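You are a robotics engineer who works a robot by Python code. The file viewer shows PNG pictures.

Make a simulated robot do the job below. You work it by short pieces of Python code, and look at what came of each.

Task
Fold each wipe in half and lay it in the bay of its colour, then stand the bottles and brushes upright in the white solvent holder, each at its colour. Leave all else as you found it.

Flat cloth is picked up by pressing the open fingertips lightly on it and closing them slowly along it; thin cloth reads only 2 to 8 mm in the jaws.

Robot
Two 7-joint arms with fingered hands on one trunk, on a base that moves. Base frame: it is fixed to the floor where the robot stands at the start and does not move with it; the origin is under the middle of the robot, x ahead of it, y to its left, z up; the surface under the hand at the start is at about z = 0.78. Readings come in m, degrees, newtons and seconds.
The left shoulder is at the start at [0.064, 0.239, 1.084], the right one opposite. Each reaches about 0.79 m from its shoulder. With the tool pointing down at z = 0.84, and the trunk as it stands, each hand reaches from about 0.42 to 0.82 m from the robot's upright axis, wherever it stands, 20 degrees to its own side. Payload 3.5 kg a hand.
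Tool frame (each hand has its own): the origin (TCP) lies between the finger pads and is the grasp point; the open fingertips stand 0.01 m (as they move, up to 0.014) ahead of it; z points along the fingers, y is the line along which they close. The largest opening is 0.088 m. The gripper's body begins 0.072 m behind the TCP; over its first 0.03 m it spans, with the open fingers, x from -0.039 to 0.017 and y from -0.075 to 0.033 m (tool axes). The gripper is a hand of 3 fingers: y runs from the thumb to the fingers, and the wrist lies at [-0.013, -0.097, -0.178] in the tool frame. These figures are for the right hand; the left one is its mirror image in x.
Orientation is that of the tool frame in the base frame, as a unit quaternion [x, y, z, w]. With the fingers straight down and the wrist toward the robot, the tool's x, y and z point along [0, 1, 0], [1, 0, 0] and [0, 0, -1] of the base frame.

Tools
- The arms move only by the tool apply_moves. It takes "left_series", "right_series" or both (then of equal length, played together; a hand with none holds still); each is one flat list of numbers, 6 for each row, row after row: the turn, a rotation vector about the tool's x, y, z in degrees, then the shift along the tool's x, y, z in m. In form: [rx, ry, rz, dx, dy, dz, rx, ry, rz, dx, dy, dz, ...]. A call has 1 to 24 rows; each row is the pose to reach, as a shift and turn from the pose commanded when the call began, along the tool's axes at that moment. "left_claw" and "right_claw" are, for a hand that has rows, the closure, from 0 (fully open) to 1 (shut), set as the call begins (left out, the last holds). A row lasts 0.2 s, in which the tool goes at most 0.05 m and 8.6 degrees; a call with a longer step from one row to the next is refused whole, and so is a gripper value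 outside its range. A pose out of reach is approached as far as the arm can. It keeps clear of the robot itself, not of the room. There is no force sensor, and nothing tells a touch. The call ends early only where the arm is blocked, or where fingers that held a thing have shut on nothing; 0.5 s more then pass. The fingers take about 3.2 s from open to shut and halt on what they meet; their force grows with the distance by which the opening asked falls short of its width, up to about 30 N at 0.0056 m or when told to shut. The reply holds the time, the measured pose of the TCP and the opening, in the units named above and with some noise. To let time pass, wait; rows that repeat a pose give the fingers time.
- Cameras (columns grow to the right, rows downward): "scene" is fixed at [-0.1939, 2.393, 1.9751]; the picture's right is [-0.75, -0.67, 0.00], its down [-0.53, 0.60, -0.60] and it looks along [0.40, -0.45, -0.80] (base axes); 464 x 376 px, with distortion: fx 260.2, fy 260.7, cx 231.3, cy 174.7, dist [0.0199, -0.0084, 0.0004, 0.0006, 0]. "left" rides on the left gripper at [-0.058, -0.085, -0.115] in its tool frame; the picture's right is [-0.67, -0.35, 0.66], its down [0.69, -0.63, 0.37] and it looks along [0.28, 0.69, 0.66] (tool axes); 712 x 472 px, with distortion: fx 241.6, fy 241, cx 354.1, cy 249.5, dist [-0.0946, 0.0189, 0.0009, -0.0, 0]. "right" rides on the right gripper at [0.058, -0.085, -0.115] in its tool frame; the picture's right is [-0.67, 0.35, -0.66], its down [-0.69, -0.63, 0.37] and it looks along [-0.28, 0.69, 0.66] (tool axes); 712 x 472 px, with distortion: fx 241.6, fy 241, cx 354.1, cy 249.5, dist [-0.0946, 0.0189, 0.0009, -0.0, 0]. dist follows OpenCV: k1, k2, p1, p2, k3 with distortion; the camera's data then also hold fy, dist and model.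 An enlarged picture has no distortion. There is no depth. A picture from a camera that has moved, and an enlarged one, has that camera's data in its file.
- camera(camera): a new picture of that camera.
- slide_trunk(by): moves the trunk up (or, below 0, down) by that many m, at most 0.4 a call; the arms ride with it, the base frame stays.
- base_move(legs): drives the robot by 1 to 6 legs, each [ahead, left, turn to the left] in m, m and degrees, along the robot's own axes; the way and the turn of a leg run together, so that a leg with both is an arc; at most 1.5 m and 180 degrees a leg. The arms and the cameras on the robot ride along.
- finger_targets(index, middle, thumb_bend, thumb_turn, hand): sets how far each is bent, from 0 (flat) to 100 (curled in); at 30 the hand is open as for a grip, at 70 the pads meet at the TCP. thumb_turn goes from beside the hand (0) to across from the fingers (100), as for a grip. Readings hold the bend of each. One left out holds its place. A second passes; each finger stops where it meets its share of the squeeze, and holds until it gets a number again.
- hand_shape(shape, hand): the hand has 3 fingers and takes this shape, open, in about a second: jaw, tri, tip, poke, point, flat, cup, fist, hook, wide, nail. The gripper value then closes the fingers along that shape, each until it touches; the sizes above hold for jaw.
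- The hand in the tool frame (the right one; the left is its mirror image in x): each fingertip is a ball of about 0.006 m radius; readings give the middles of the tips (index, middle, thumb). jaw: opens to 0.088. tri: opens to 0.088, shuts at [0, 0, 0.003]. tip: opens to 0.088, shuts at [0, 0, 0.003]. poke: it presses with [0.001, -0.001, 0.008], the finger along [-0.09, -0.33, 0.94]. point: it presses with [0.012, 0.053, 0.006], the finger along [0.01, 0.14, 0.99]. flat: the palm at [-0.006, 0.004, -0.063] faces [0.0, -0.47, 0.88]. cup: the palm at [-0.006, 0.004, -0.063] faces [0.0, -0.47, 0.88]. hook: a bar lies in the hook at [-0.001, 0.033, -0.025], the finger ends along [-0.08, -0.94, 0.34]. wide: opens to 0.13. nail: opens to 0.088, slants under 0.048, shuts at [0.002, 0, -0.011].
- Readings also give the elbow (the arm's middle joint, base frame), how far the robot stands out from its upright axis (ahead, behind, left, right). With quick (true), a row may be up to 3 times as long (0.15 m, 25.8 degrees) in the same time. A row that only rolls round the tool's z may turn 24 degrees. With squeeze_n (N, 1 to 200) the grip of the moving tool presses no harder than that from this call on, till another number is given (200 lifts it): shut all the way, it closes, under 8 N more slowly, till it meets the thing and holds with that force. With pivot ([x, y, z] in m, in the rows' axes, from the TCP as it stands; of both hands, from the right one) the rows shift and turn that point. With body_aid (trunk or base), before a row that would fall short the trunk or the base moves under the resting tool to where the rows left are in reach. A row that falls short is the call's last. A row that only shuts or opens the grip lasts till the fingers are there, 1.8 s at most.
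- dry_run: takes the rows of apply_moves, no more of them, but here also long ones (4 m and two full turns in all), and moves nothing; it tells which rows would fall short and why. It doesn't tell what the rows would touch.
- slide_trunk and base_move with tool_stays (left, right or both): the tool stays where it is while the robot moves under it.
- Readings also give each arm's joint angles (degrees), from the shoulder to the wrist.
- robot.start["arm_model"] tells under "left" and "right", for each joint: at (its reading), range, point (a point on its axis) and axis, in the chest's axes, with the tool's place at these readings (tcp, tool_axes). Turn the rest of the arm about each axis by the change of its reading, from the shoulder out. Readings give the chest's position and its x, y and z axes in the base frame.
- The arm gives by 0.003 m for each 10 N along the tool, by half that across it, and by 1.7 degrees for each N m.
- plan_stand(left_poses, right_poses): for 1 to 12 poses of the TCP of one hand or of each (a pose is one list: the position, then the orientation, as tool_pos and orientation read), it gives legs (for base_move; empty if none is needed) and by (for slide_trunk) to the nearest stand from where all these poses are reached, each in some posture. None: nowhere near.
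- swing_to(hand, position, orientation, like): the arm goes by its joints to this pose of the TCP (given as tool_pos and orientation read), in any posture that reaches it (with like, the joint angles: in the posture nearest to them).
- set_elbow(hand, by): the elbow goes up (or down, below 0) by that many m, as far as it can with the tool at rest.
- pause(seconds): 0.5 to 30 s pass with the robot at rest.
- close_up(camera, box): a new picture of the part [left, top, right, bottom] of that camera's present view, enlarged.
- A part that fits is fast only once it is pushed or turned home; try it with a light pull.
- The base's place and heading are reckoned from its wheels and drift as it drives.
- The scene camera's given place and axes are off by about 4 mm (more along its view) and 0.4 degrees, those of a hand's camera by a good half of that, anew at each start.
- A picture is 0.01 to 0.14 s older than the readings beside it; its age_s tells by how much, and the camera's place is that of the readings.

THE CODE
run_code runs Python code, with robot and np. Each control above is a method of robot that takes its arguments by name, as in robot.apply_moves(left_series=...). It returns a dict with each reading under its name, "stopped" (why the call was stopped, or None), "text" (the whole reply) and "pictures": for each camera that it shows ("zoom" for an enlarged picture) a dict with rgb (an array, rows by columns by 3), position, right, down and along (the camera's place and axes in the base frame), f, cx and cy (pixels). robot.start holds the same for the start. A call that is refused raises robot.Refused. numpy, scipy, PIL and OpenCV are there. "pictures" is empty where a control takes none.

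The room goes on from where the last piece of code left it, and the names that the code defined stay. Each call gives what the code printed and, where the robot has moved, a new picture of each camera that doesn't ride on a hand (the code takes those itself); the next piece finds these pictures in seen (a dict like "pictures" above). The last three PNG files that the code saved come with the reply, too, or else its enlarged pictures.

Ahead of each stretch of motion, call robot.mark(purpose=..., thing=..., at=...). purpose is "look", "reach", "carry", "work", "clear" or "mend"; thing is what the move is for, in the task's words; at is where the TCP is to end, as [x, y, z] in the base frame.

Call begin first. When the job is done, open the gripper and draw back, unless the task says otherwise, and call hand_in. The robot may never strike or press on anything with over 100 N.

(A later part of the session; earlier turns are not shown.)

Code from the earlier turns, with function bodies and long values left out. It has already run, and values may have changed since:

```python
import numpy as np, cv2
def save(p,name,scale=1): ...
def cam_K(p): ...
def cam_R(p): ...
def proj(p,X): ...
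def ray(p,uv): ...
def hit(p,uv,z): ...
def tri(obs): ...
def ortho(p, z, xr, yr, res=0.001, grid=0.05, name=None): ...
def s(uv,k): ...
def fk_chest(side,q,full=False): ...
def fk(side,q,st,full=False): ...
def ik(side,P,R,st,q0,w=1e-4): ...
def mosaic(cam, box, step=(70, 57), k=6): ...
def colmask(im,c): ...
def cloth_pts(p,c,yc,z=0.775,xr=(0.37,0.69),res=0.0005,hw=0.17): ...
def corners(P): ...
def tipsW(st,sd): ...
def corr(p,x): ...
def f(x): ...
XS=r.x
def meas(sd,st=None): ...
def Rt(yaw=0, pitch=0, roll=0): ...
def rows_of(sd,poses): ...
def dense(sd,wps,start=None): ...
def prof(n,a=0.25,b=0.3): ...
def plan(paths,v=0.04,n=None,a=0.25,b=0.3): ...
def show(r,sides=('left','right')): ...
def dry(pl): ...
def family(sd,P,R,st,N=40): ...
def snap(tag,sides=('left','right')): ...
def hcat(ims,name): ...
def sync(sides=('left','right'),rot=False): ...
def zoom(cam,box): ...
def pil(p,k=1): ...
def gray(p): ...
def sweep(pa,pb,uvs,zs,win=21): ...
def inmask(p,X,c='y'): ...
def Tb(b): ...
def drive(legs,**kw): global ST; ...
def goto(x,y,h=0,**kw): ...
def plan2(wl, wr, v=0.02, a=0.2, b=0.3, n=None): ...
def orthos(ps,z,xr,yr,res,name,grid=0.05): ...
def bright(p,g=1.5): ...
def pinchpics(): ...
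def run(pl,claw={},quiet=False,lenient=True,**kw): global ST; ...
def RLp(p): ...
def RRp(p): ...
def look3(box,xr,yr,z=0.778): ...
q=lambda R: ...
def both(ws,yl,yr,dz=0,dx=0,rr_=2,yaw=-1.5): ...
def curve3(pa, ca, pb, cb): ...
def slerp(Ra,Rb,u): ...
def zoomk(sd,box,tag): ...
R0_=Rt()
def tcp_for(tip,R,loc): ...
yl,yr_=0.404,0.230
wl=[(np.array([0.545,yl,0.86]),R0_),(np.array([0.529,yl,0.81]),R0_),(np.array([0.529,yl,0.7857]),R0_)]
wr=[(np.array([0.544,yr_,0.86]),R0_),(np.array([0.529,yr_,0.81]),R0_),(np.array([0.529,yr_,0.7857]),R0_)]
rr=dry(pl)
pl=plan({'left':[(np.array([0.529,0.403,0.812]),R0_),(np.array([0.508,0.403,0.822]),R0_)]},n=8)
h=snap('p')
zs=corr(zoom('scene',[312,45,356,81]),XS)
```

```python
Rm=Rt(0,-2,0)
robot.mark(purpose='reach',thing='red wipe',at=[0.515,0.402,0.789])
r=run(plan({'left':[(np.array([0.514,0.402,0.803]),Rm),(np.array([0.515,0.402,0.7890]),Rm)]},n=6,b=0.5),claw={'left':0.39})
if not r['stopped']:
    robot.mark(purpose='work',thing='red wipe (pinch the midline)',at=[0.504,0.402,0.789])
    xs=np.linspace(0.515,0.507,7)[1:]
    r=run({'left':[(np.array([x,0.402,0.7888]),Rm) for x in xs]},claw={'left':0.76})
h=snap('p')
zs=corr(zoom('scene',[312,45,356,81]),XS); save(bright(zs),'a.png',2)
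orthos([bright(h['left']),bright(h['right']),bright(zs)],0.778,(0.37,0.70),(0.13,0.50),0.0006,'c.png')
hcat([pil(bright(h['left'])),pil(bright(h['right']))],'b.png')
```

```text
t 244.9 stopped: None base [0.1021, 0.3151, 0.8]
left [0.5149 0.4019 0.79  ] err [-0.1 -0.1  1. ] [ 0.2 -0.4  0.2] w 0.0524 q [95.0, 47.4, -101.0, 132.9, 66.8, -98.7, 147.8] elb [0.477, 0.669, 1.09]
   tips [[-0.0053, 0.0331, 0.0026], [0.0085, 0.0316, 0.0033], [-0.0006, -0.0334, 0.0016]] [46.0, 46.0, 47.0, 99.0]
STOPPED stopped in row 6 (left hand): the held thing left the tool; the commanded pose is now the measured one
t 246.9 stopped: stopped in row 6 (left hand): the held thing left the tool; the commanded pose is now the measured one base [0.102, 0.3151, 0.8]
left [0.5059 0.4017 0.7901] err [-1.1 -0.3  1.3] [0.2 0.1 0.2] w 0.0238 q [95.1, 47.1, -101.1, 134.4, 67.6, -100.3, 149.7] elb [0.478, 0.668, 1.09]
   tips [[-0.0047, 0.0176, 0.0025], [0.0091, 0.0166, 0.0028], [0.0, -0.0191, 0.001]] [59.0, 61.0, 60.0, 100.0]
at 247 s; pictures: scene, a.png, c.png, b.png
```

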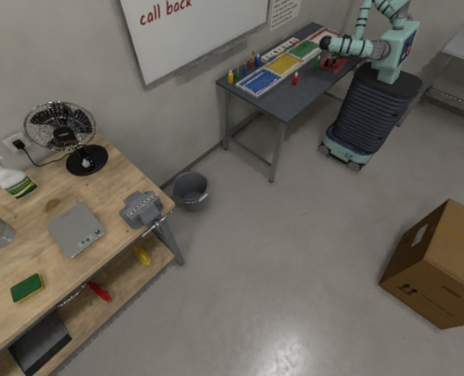

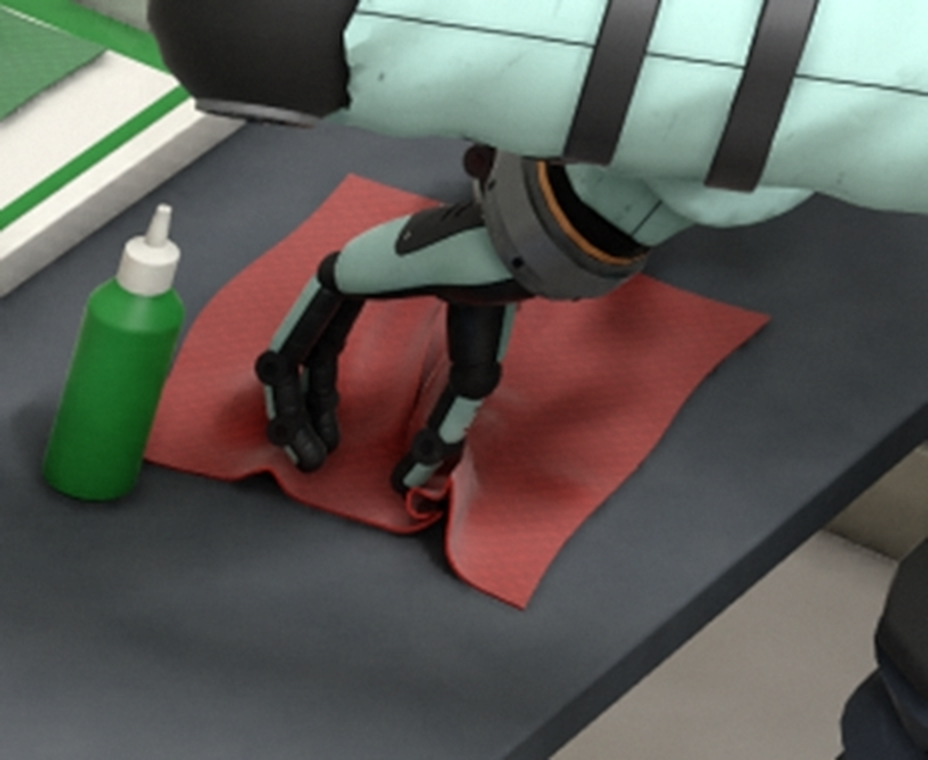

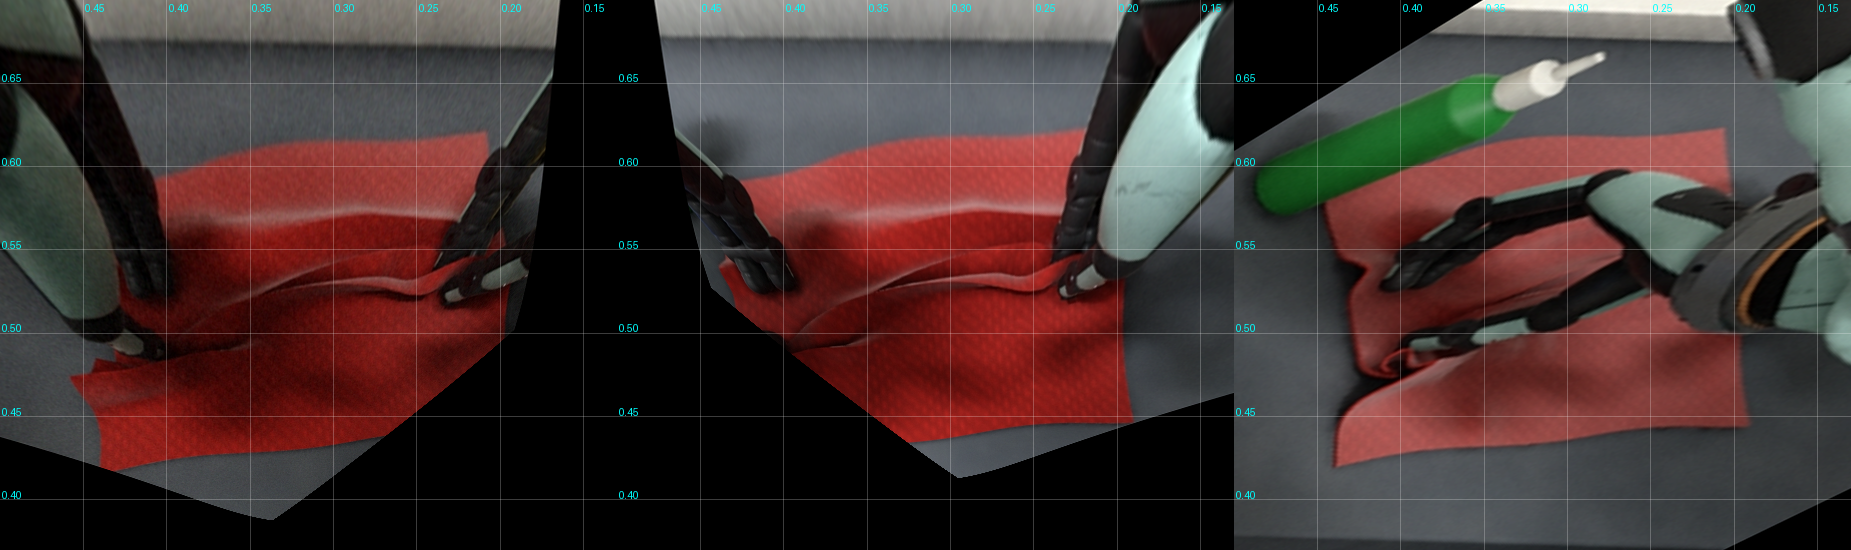

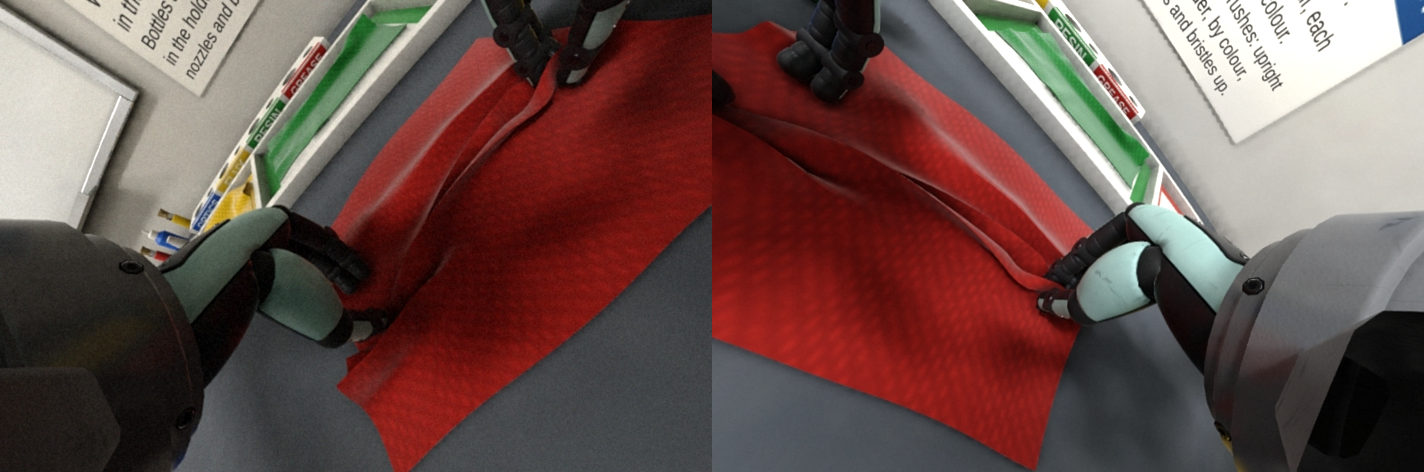

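```python
robot.mark(purpose='mend',thing='red wipe (raise the ridge)',at=[0.529,0.225,0.865])
sync()
pl=plan({'left':[(np.array([0.506,0.402,0.815]),R0_),(np.array([0.52,0.402,0.86]),R0_)],'right':[(np.array([0.529,0.230,0.81]),R0_),(np.array([0.529,0.228,0.87]),R0_)]},v=0.015)
r=run(pl,claw={'left':0.4})
h=snap('p')
zs=corr(zoom('scene',[312,40,356,76]),XS); save(bright(zs),'a.png',2)
orthos([bright(h['left']),bright(h['right']),bright(zs)],0.778,(0.37,0.70),(0.13,0.50),0.0006,'c.png')
hcat([pil(bright(h['left'])),pil(bright(h['right']))],'b.png')
```

```text
t 249.5 stopped: None base [0.1021, 0.3151, 0.8]
left [0.5209 0.4021 0.859 ] err [ 0.9  0.1 -1. ] [-0.1  0.1  0.2] w 0.0521 q [103.6, 52.4, -95.5, 137.8, 78.1, -100.6, 146.3] elb [0.469, 0.679, 1.141]
   tips [[-0.0046, 0.0317, 0.0028], [0.0089, 0.0314, 0.0026], [-0.0006, -0.0341, 0.0023]] [46.0, 46.0, 47.0, 100.0]
right [0.5306 0.2277 0.8688] err [ 1.6 -0.3 -1.2] [ 0.2 -0.2 -0.2] w 0.0025 q [136.3, 43.6, -128.3, 137.1, -149.6, 68.2, -62.5] elb [0.449, 0.037, 1.274]
   tips [[0.0054, 0.0035, 0.0038], [-0.0097, 0.0089, 0.0025], [-0.0009, -0.0085, 0.0018]] [70.0, 67.0, 68.0, 100.0]
at 250 s; pictures: scene, a.png, c.png, b.png
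```

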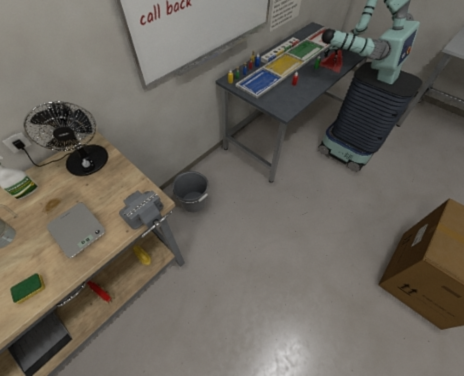

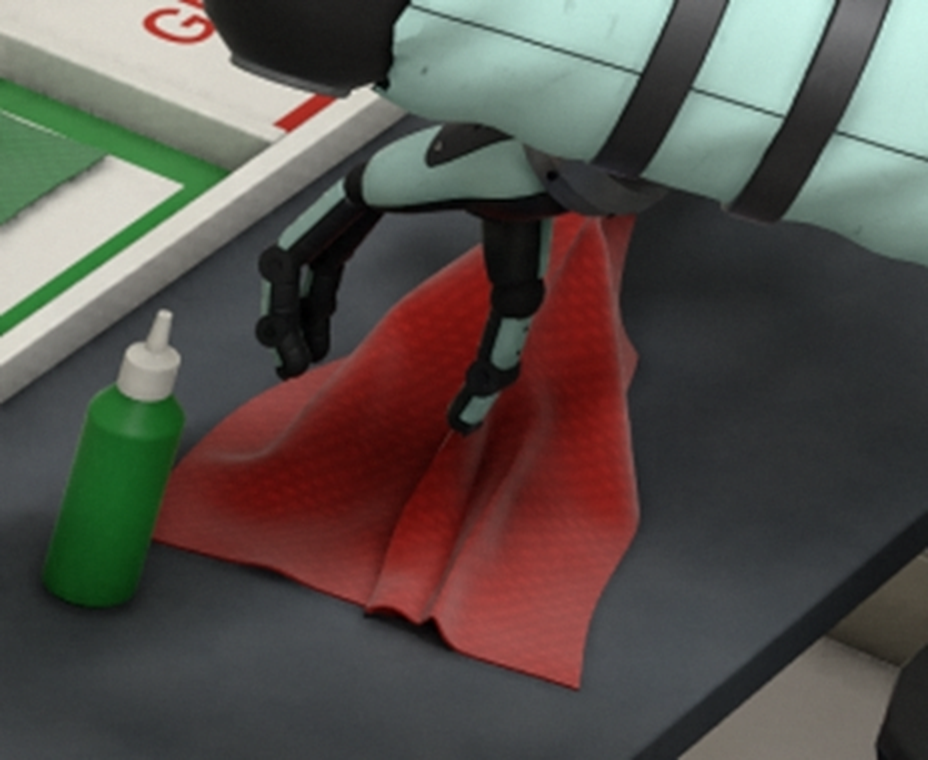

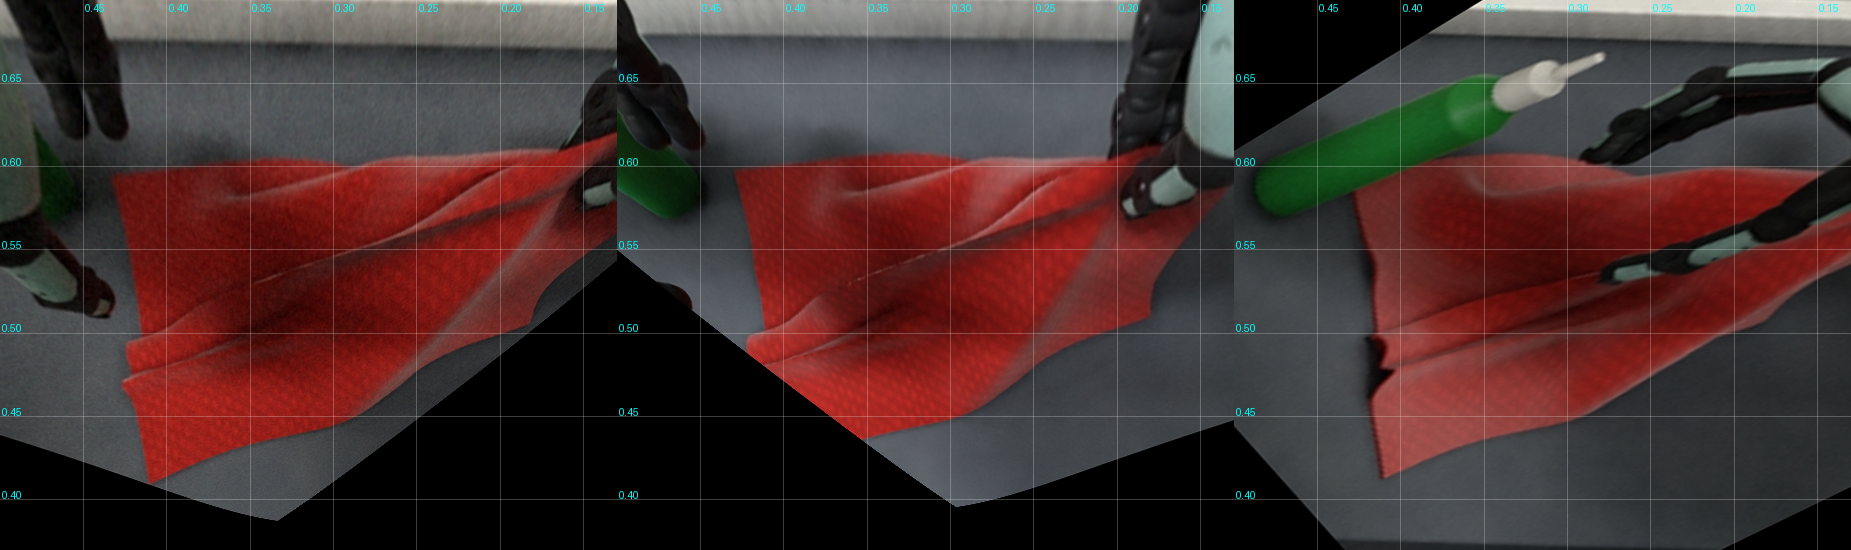

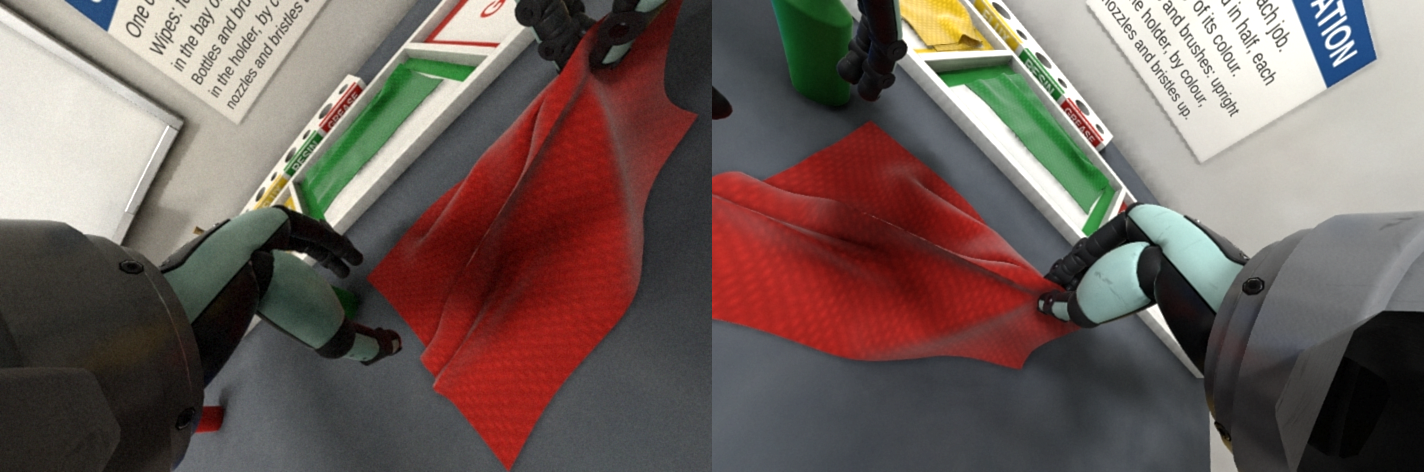

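```python
zl=zoom('left',[395,240,575,410]); zr=zoom('right',[0,130,180,280]); zs=corr(zoom('scene',[322,54,344,72]),XS)
hcat([pil(bright(zl,1.8)),pil(bright(zr,1.8))],'b.png'); save(bright(zs,1.6),'a.png',2)
orthos([bright(zl,1.8),bright(zr,1.8),bright(zs,1.6)],0.795,(0.44,0.58),(0.30,0.45),0.0003,'c.png',grid=0.02)
```

```text
at 250 s; pictures: b.png, a.png, c.png
```

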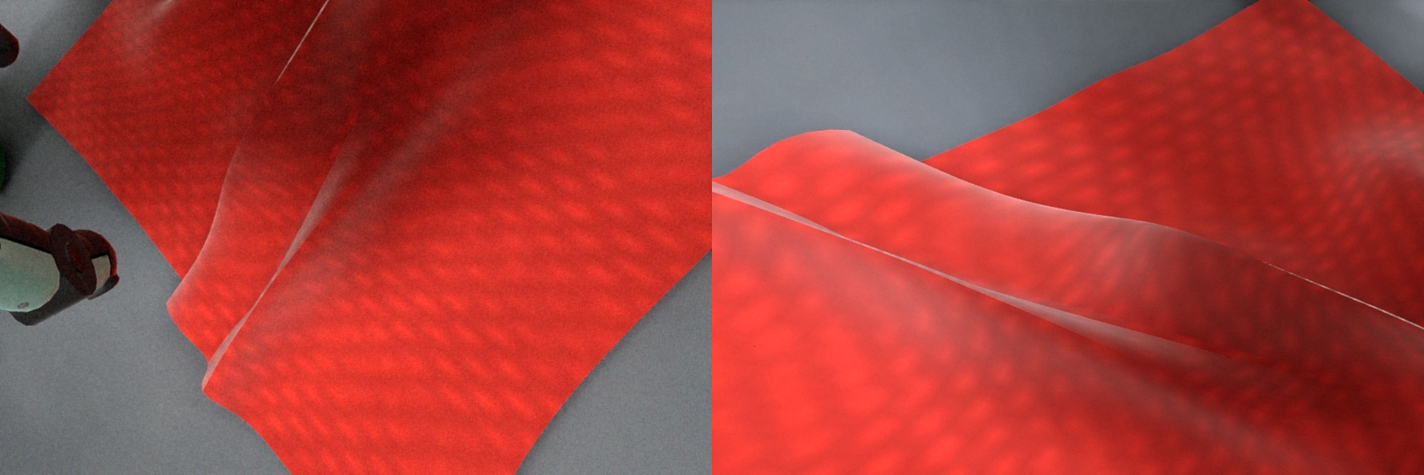

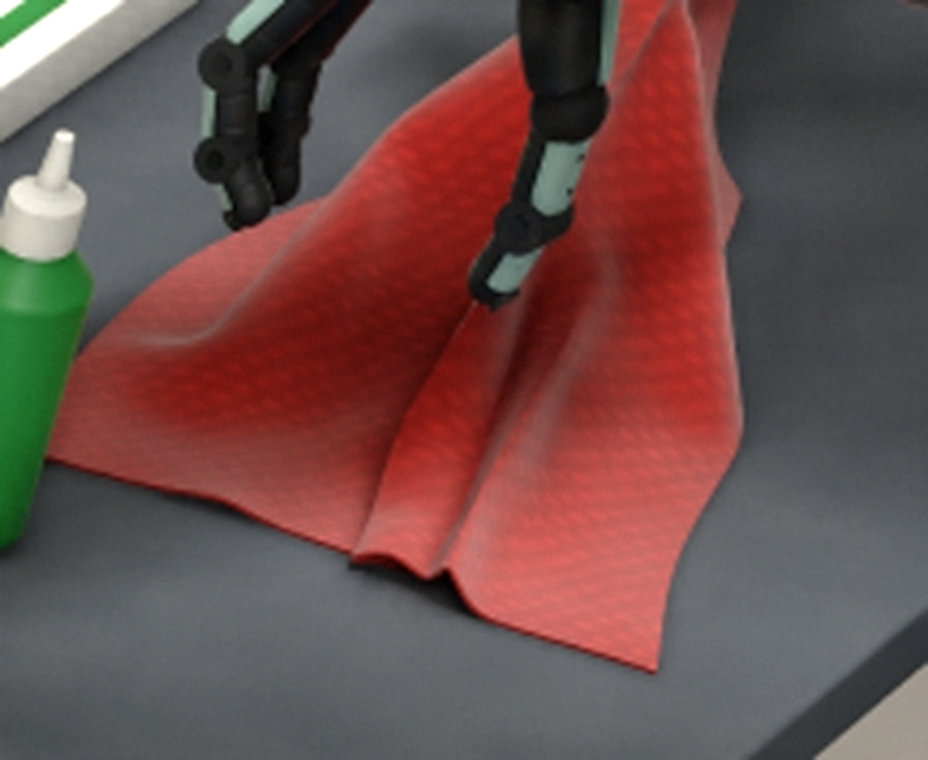

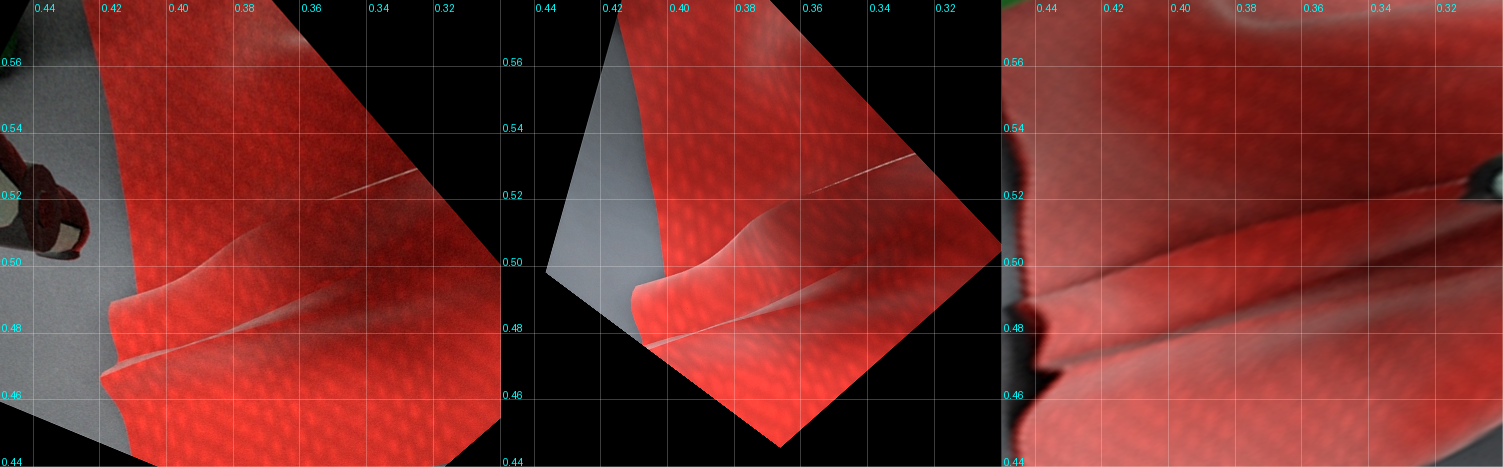

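```python
RL=Rt(5,0,-20)
pl=plan({'left':[(np.array([0.503,0.385,0.838]),RL)],'right':[(np.array([0.505,0.228,0.892]),R0_)]},n=7)
rr=dry(pl)
if 'every row' in rr['text']:
    robot.mark(purpose='reach',thing='red wipe',at=[0.503,0.385,0.838])
    r=run(pl,claw={'left':0.55})
h=snap('p')
zs=corr(zoom('scene',[316,48,350,76]),XS); save(bright(zs),'a.png',2)
orthos([bright(h['left']),bright(h['right']),bright(zs)],0.80,(0.40,0.62),(0.25,0.47),0.0004,'c.png',grid=0.02)
hcat([pil(bright(h['left'])),pil(bright(h['right']))],'b.png')
```

```text
every row is in reach
left fingertips at the last pose, as now bent (base frame): [[0.536, 0.383, 0.836], [0.535, 0.396, 0.831], [0.47, 0.382, 0.835]]
right fingertips at the last pose, as now bent (base frame): [[0.51, 0.233, 0.887], [0.515, 0.218, 0.888], [0.498, 0.227, 0.889]]
t 251.2 stopped: None base [0.1021, 0.3151, 0.8]
left [0.504  0.3853 0.8369] err [ 1.   0.3 -1.1] [ 0.1 -0.3 -0. ] w 0.0398 q [89.3, 57.1, -92.9, 143.0, 55.0, -92.5, 156.8] elb [0.451, 0.718, 1.085]
   tips [[-0.0048, 0.0257, 0.0031], [0.0089, 0.0266, 0.0028], [-0.0004, -0.0271, 0.0019]] [52.0, 52.0, 53.0, 100.0]
right [0.5061 0.2274 0.8904] err [ 1.1 -0.6 -1.6] [ 0.2 -0.2 -0.2] w 0.0025 q [140.4, 45.1, -126.5, 142.3, -146.8, 70.4, -62.2] elb [0.435, 0.034, 1.292]
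   tips [[0.0054, 0.0035, 0.0038], [-0.0097, 0.0089, 0.0025], [-0.0009, -0.0085, 0.0018]] [70.0, 67.0, 68.0, 100.0]
at 251 s; pictures: scene, a.png, c.png, b.png
```

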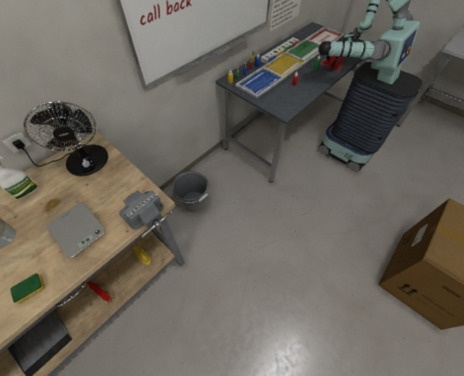

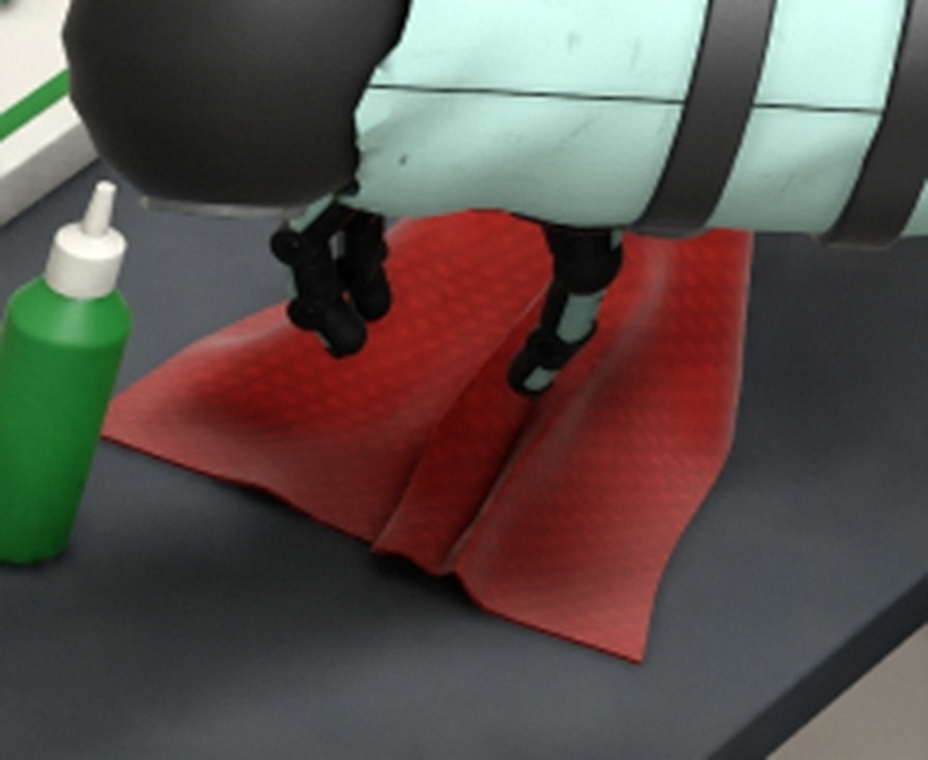

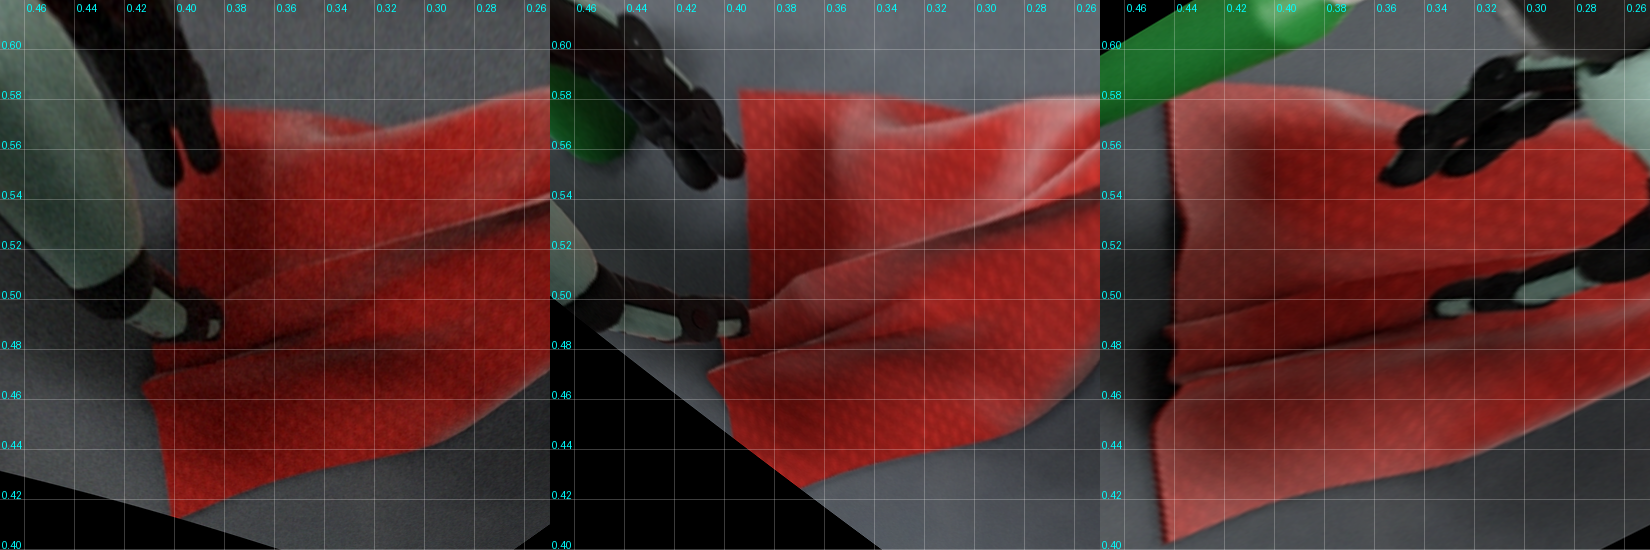

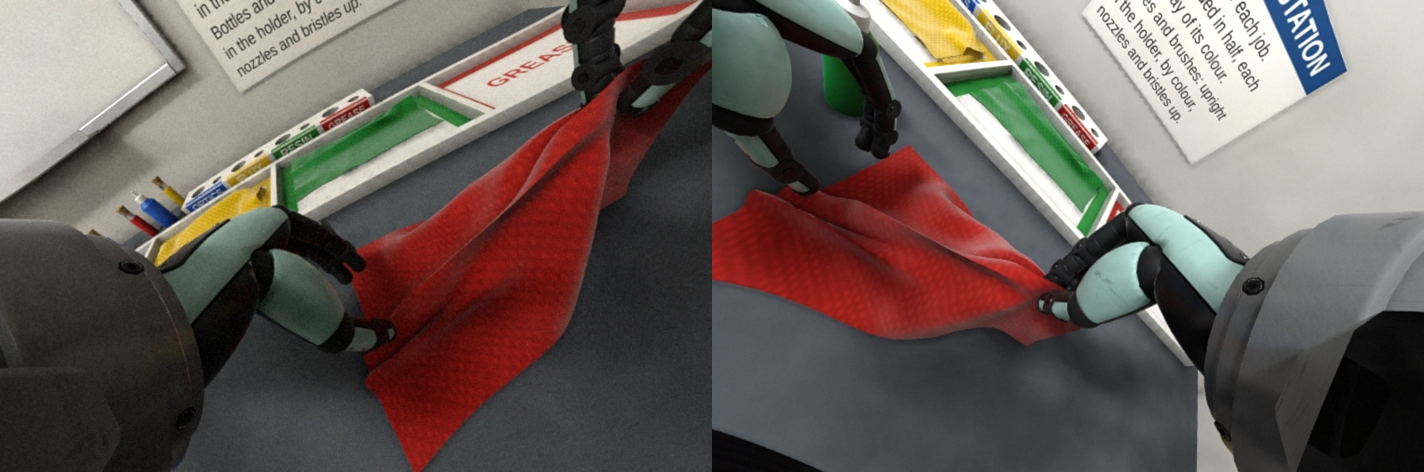

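```python
RL=Rt(8,0,-20)
robot.mark(purpose='reach',thing='red wipe',at=[0.499,0.368,0.7935])
r=run(plan({'left':[(np.array([0.509,0.372,0.812]),RL),(np.array([0.509,0.369,0.7938]),RL)]},n=6,b=0.5),claw={'left':0.57})
if not r['stopped']:
    xs=np.r_[np.linspace(0.509,0.498,7)[1:],0.498]
    r=run({'left':[(np.array([x,0.369-(0.509-x)*0.14,0.7938]),RL) for x in xs]},claw={'left':0.975})
h=pinchpics()
```

```text
t 253.0 stopped: None base [0.1021, 0.3151, 0.8]
left [0.5099 0.3694 0.7926] err [ 0.9  0.4 -1.2] [ 0.  -0.2  0. ] w 0.0386 q [78.2, 49.8, -89.3, 136.3, 50.6, -98.4, 157.5] elb [0.451, 0.703, 1.021]
   tips [[-0.0052, 0.0244, 0.0027], [0.0084, 0.0258, 0.0033], [-0.0002, -0.0264, 0.002]] [53.0, 53.0, 53.0, 100.0]
t 254.9 stopped: None base [0.1021, 0.3151, 0.8]
left [0.4991 0.3675 0.7931] err [ 1.1  0.  -0.7] [-0.1 -0.1  0. ] w 0.0042 q [74.1, 48.9, -86.3, 137.8, 51.1, -102.7, 157.3] elb [0.444, 0.704, 1.004]
   tips [[-0.0063, 0.0041, 0.0027], [0.0104, 0.0064, 0.002], [-0.0004, -0.0046, 0.0008]] [71.0, 71.0, 68.0, 100.0]
at 256 s; pictures: scene, b.png, a.png, c.png
```

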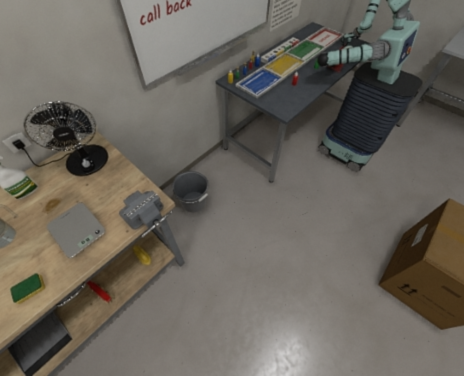

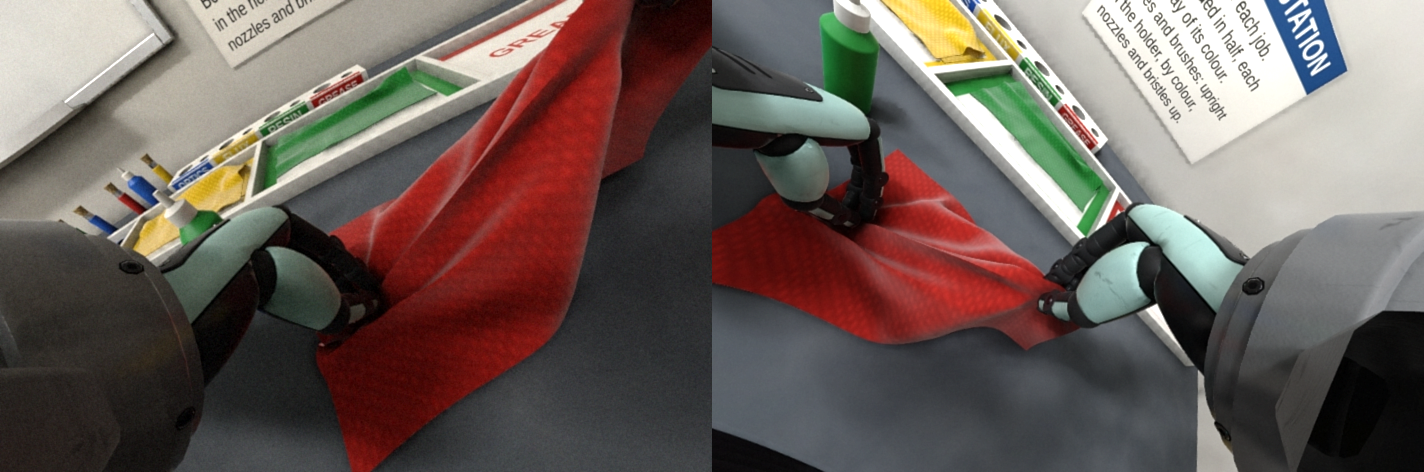

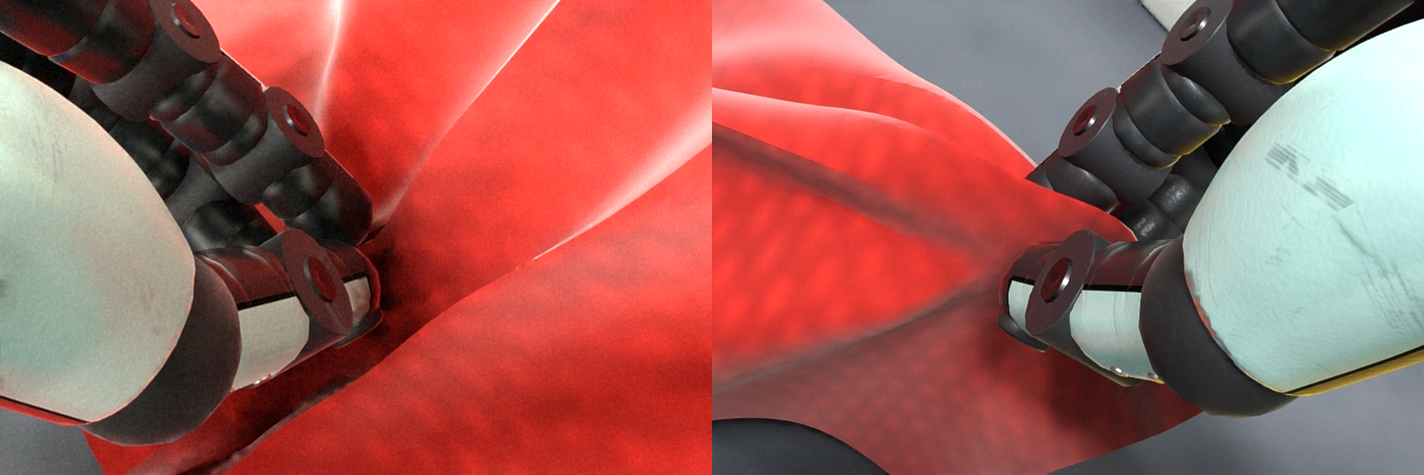

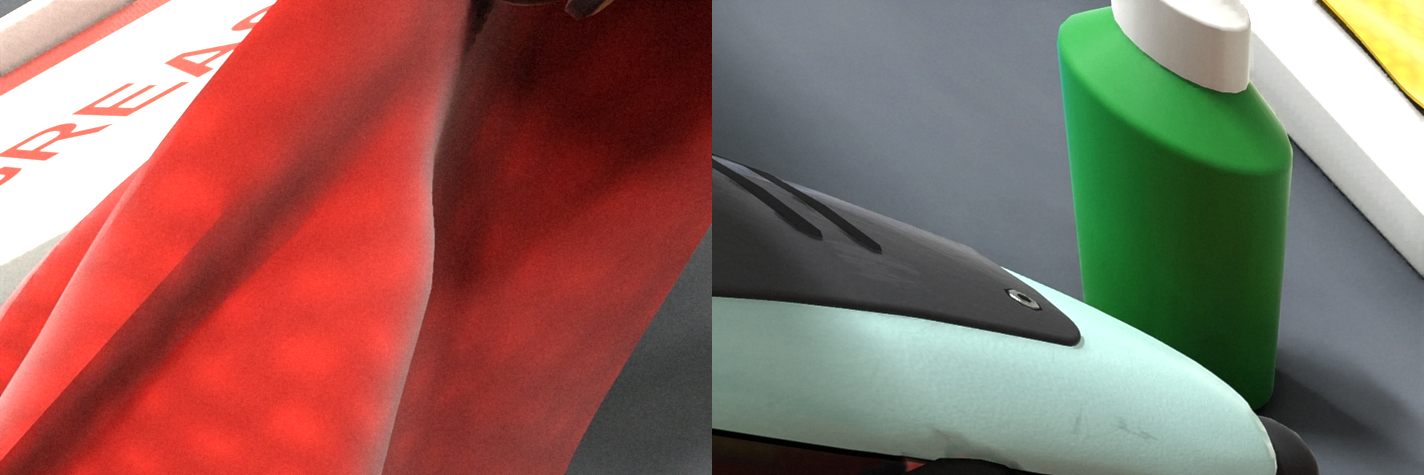

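```python
zr=zoom('right',[80,170,220,270]); zl=zoom('left',[300,230,440,370])
hcat([pil(bright(zl,2.2)),pil(bright(zr,2.2))],'b.png')
zs=corr(zoom('scene',[316,52,350,80]),XS); save(bright(zs),'a.png',2)
```

```text
at 256 s; pictures: b.png, a.png
```

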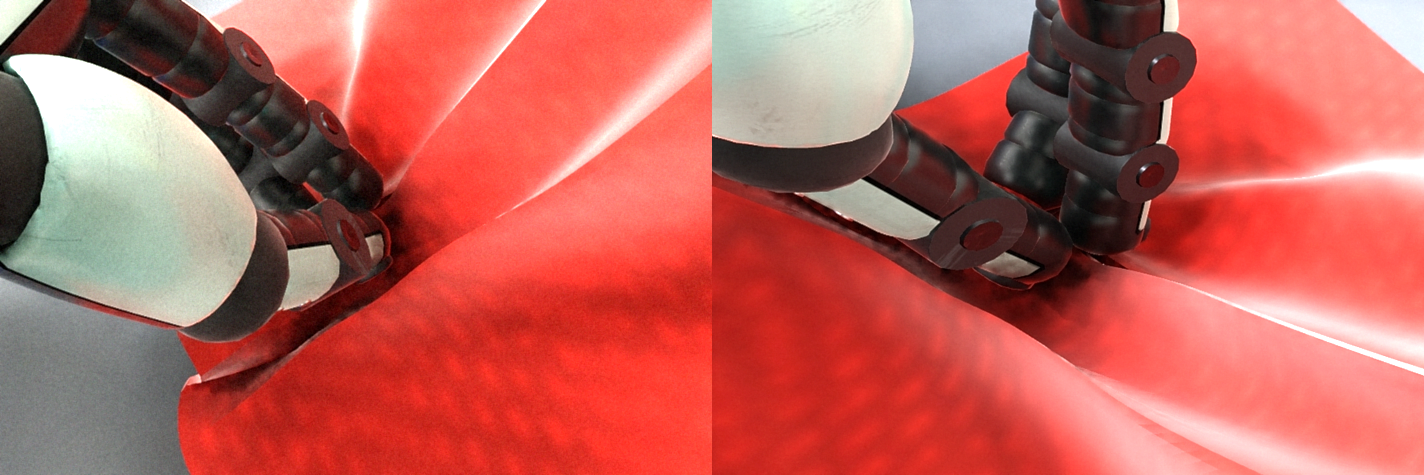

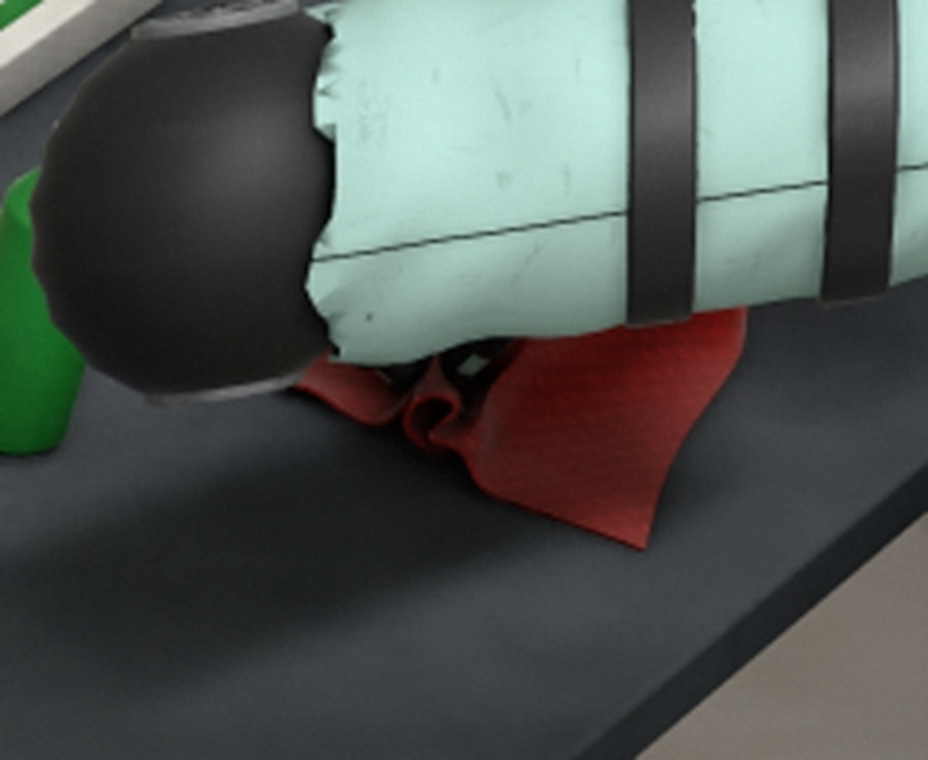

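```python
robot.mark(purpose='work',thing='red wipe (lift the fold)',at=[0.50,0.378,0.835])
r=run(plan({'left':[(np.array([0.499,0.372,0.812]),RL),(np.array([0.50,0.378,0.835]),Rt(6,0,-12))]},n=6))
h=snap('p')
zs=corr(zoom('scene',[316,48,350,76]),XS); save(bright(zs),'a.png',2)
hcat([pil(bright(h['left'])),pil(bright(h['right']))],'b.png')
zr=zoom('right',[30,120,210,270]); zl=zoom('left',[300,230,460,400])
hcat([pil(bright(zl,2.2)),pil(bright(zr,2.2))],'c.png')
```

```text
t 257.4 stopped: None base [0.1021, 0.3151, 0.8]
left [0.5007 0.3783 0.834 ] err [ 0.7  0.3 -1. ] [-0.  -0.   0.2] w 0.0 q [83.0, 49.5, -83.2, 140.4, 69.4, -111.4, 156.9] elb [0.461, 0.694, 1.046]
   tips [[-0.0055, 0.0037, 0.0034], [0.0083, 0.0044, 0.0027], [0.0002, -0.0073, 0.0019]] [70.0, 70.0, 69.0, 100.0]
at 257 s; pictures: scene, a.png, b.png, c.png
```

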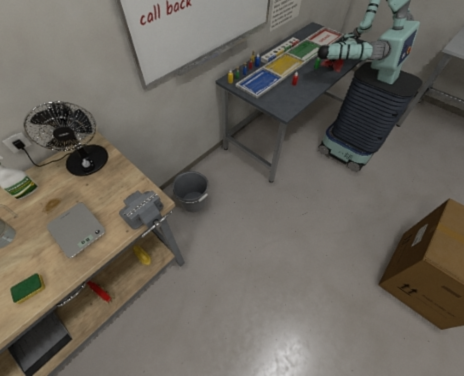

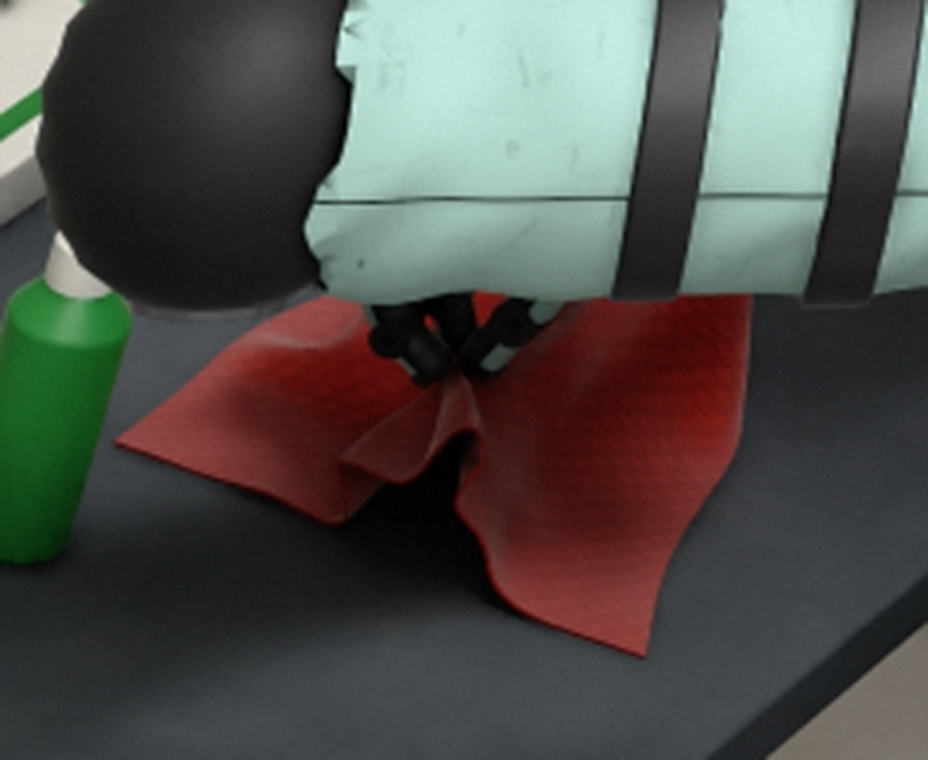

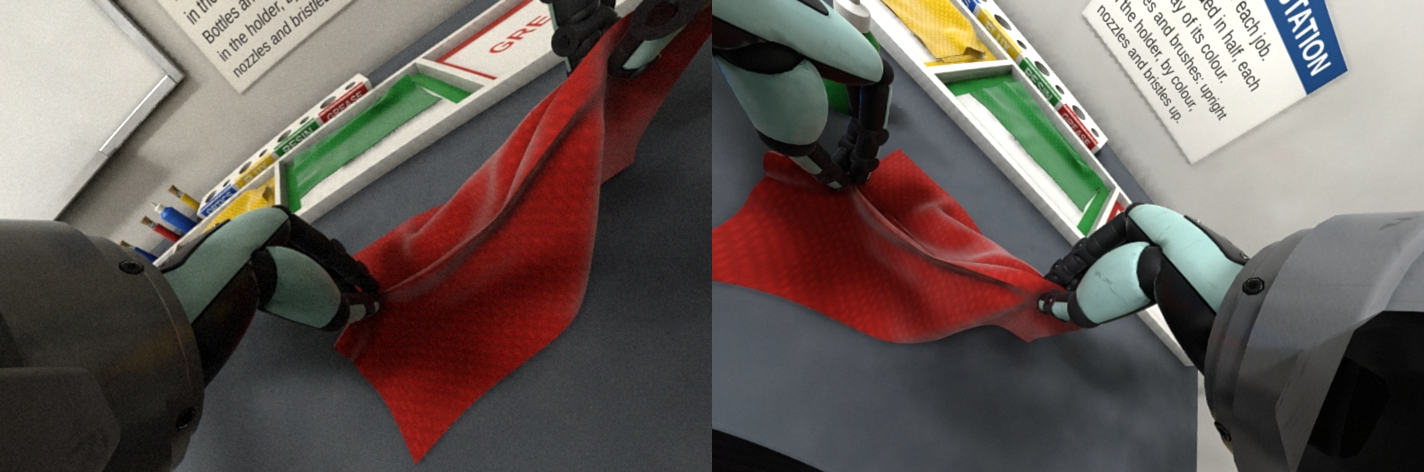

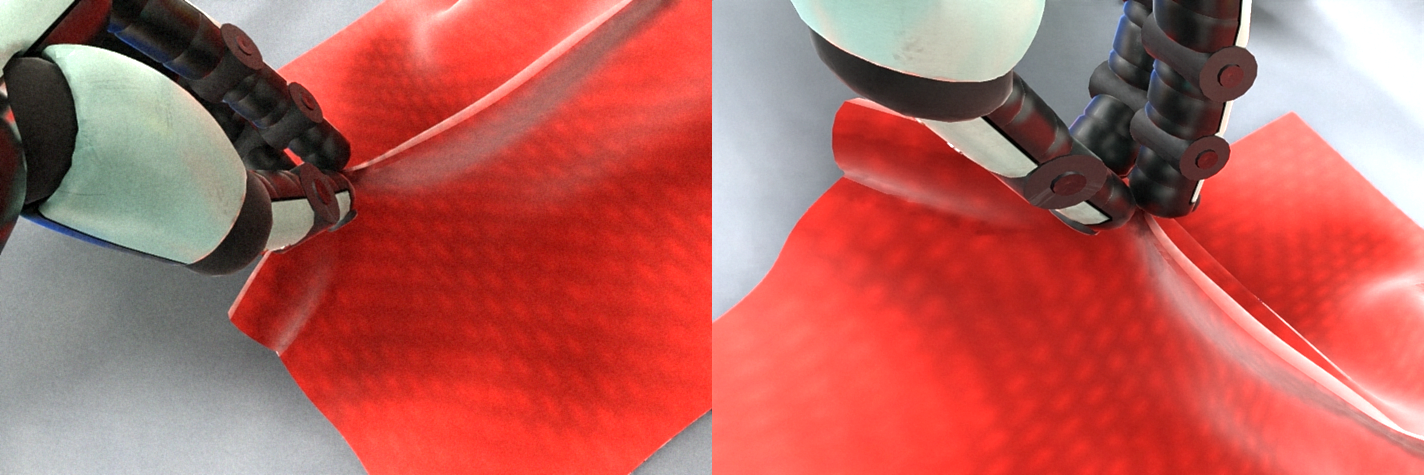

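```python
robot.mark(purpose='work',thing='red wipe (fold)',at=[0.53,0.388,0.94])
pl=plan2([(np.array([0.51,0.386,0.885]),Rt(2,0,-5)),(np.array([0.53,0.388,0.94]),R0_)],[(np.array([0.512,0.226,0.905]),R0_),(np.array([0.53,0.223,0.94]),R0_)],v=0.018)
r=run(pl)
h=snap('p')
zs=corr(zoom('scene',[316,36,356,70]),XS); save(bright(zs),'a.png',2)
hcat([pil(bright(h['left'])),pil(bright(h['right']))],'b.png')
zr=zoom('right',[30,20,230,220]); zl=zoom('left',[300,250,460,400])
hcat([pil(bright(zl,2.2)),pil(bright(zr,2.2))],'c.png')
```

```text
t 259.4 stopped: None base [0.1021, 0.3151, 0.8]
left [0.5301 0.3879 0.9389] err [ 0.1 -0.1 -1.1] [-0.1 -0.1 -0.2] w 0.0003 q [102.4, 53.9, -75.6, 135.8, 97.8, -113.1, 141.4] elb [0.465, 0.685, 1.148]
   tips [[-0.0055, 0.0037, 0.0034], [0.0083, 0.0044, 0.0027], [0.0002, -0.0073, 0.0019]] [70.0, 70.0, 69.0, 100.0]
right [0.531  0.2223 0.9386] err [ 1.  -0.7 -1.4] [ 0.2 -0.1 -0.2] w 0.0025 q [148.1, 51.8, -127.1, 138.6, -133.2, 63.1, -73.9] elb [0.401, 0.007, 1.321]
   tips [[0.0054, 0.0035, 0.0038], [-0.0097, 0.0089, 0.0025], [-0.0009, -0.0085, 0.0018]] [70.0, 67.0, 68.0, 100.0]
at 261 s; pictures: scene, a.png, b.png, c.png
```

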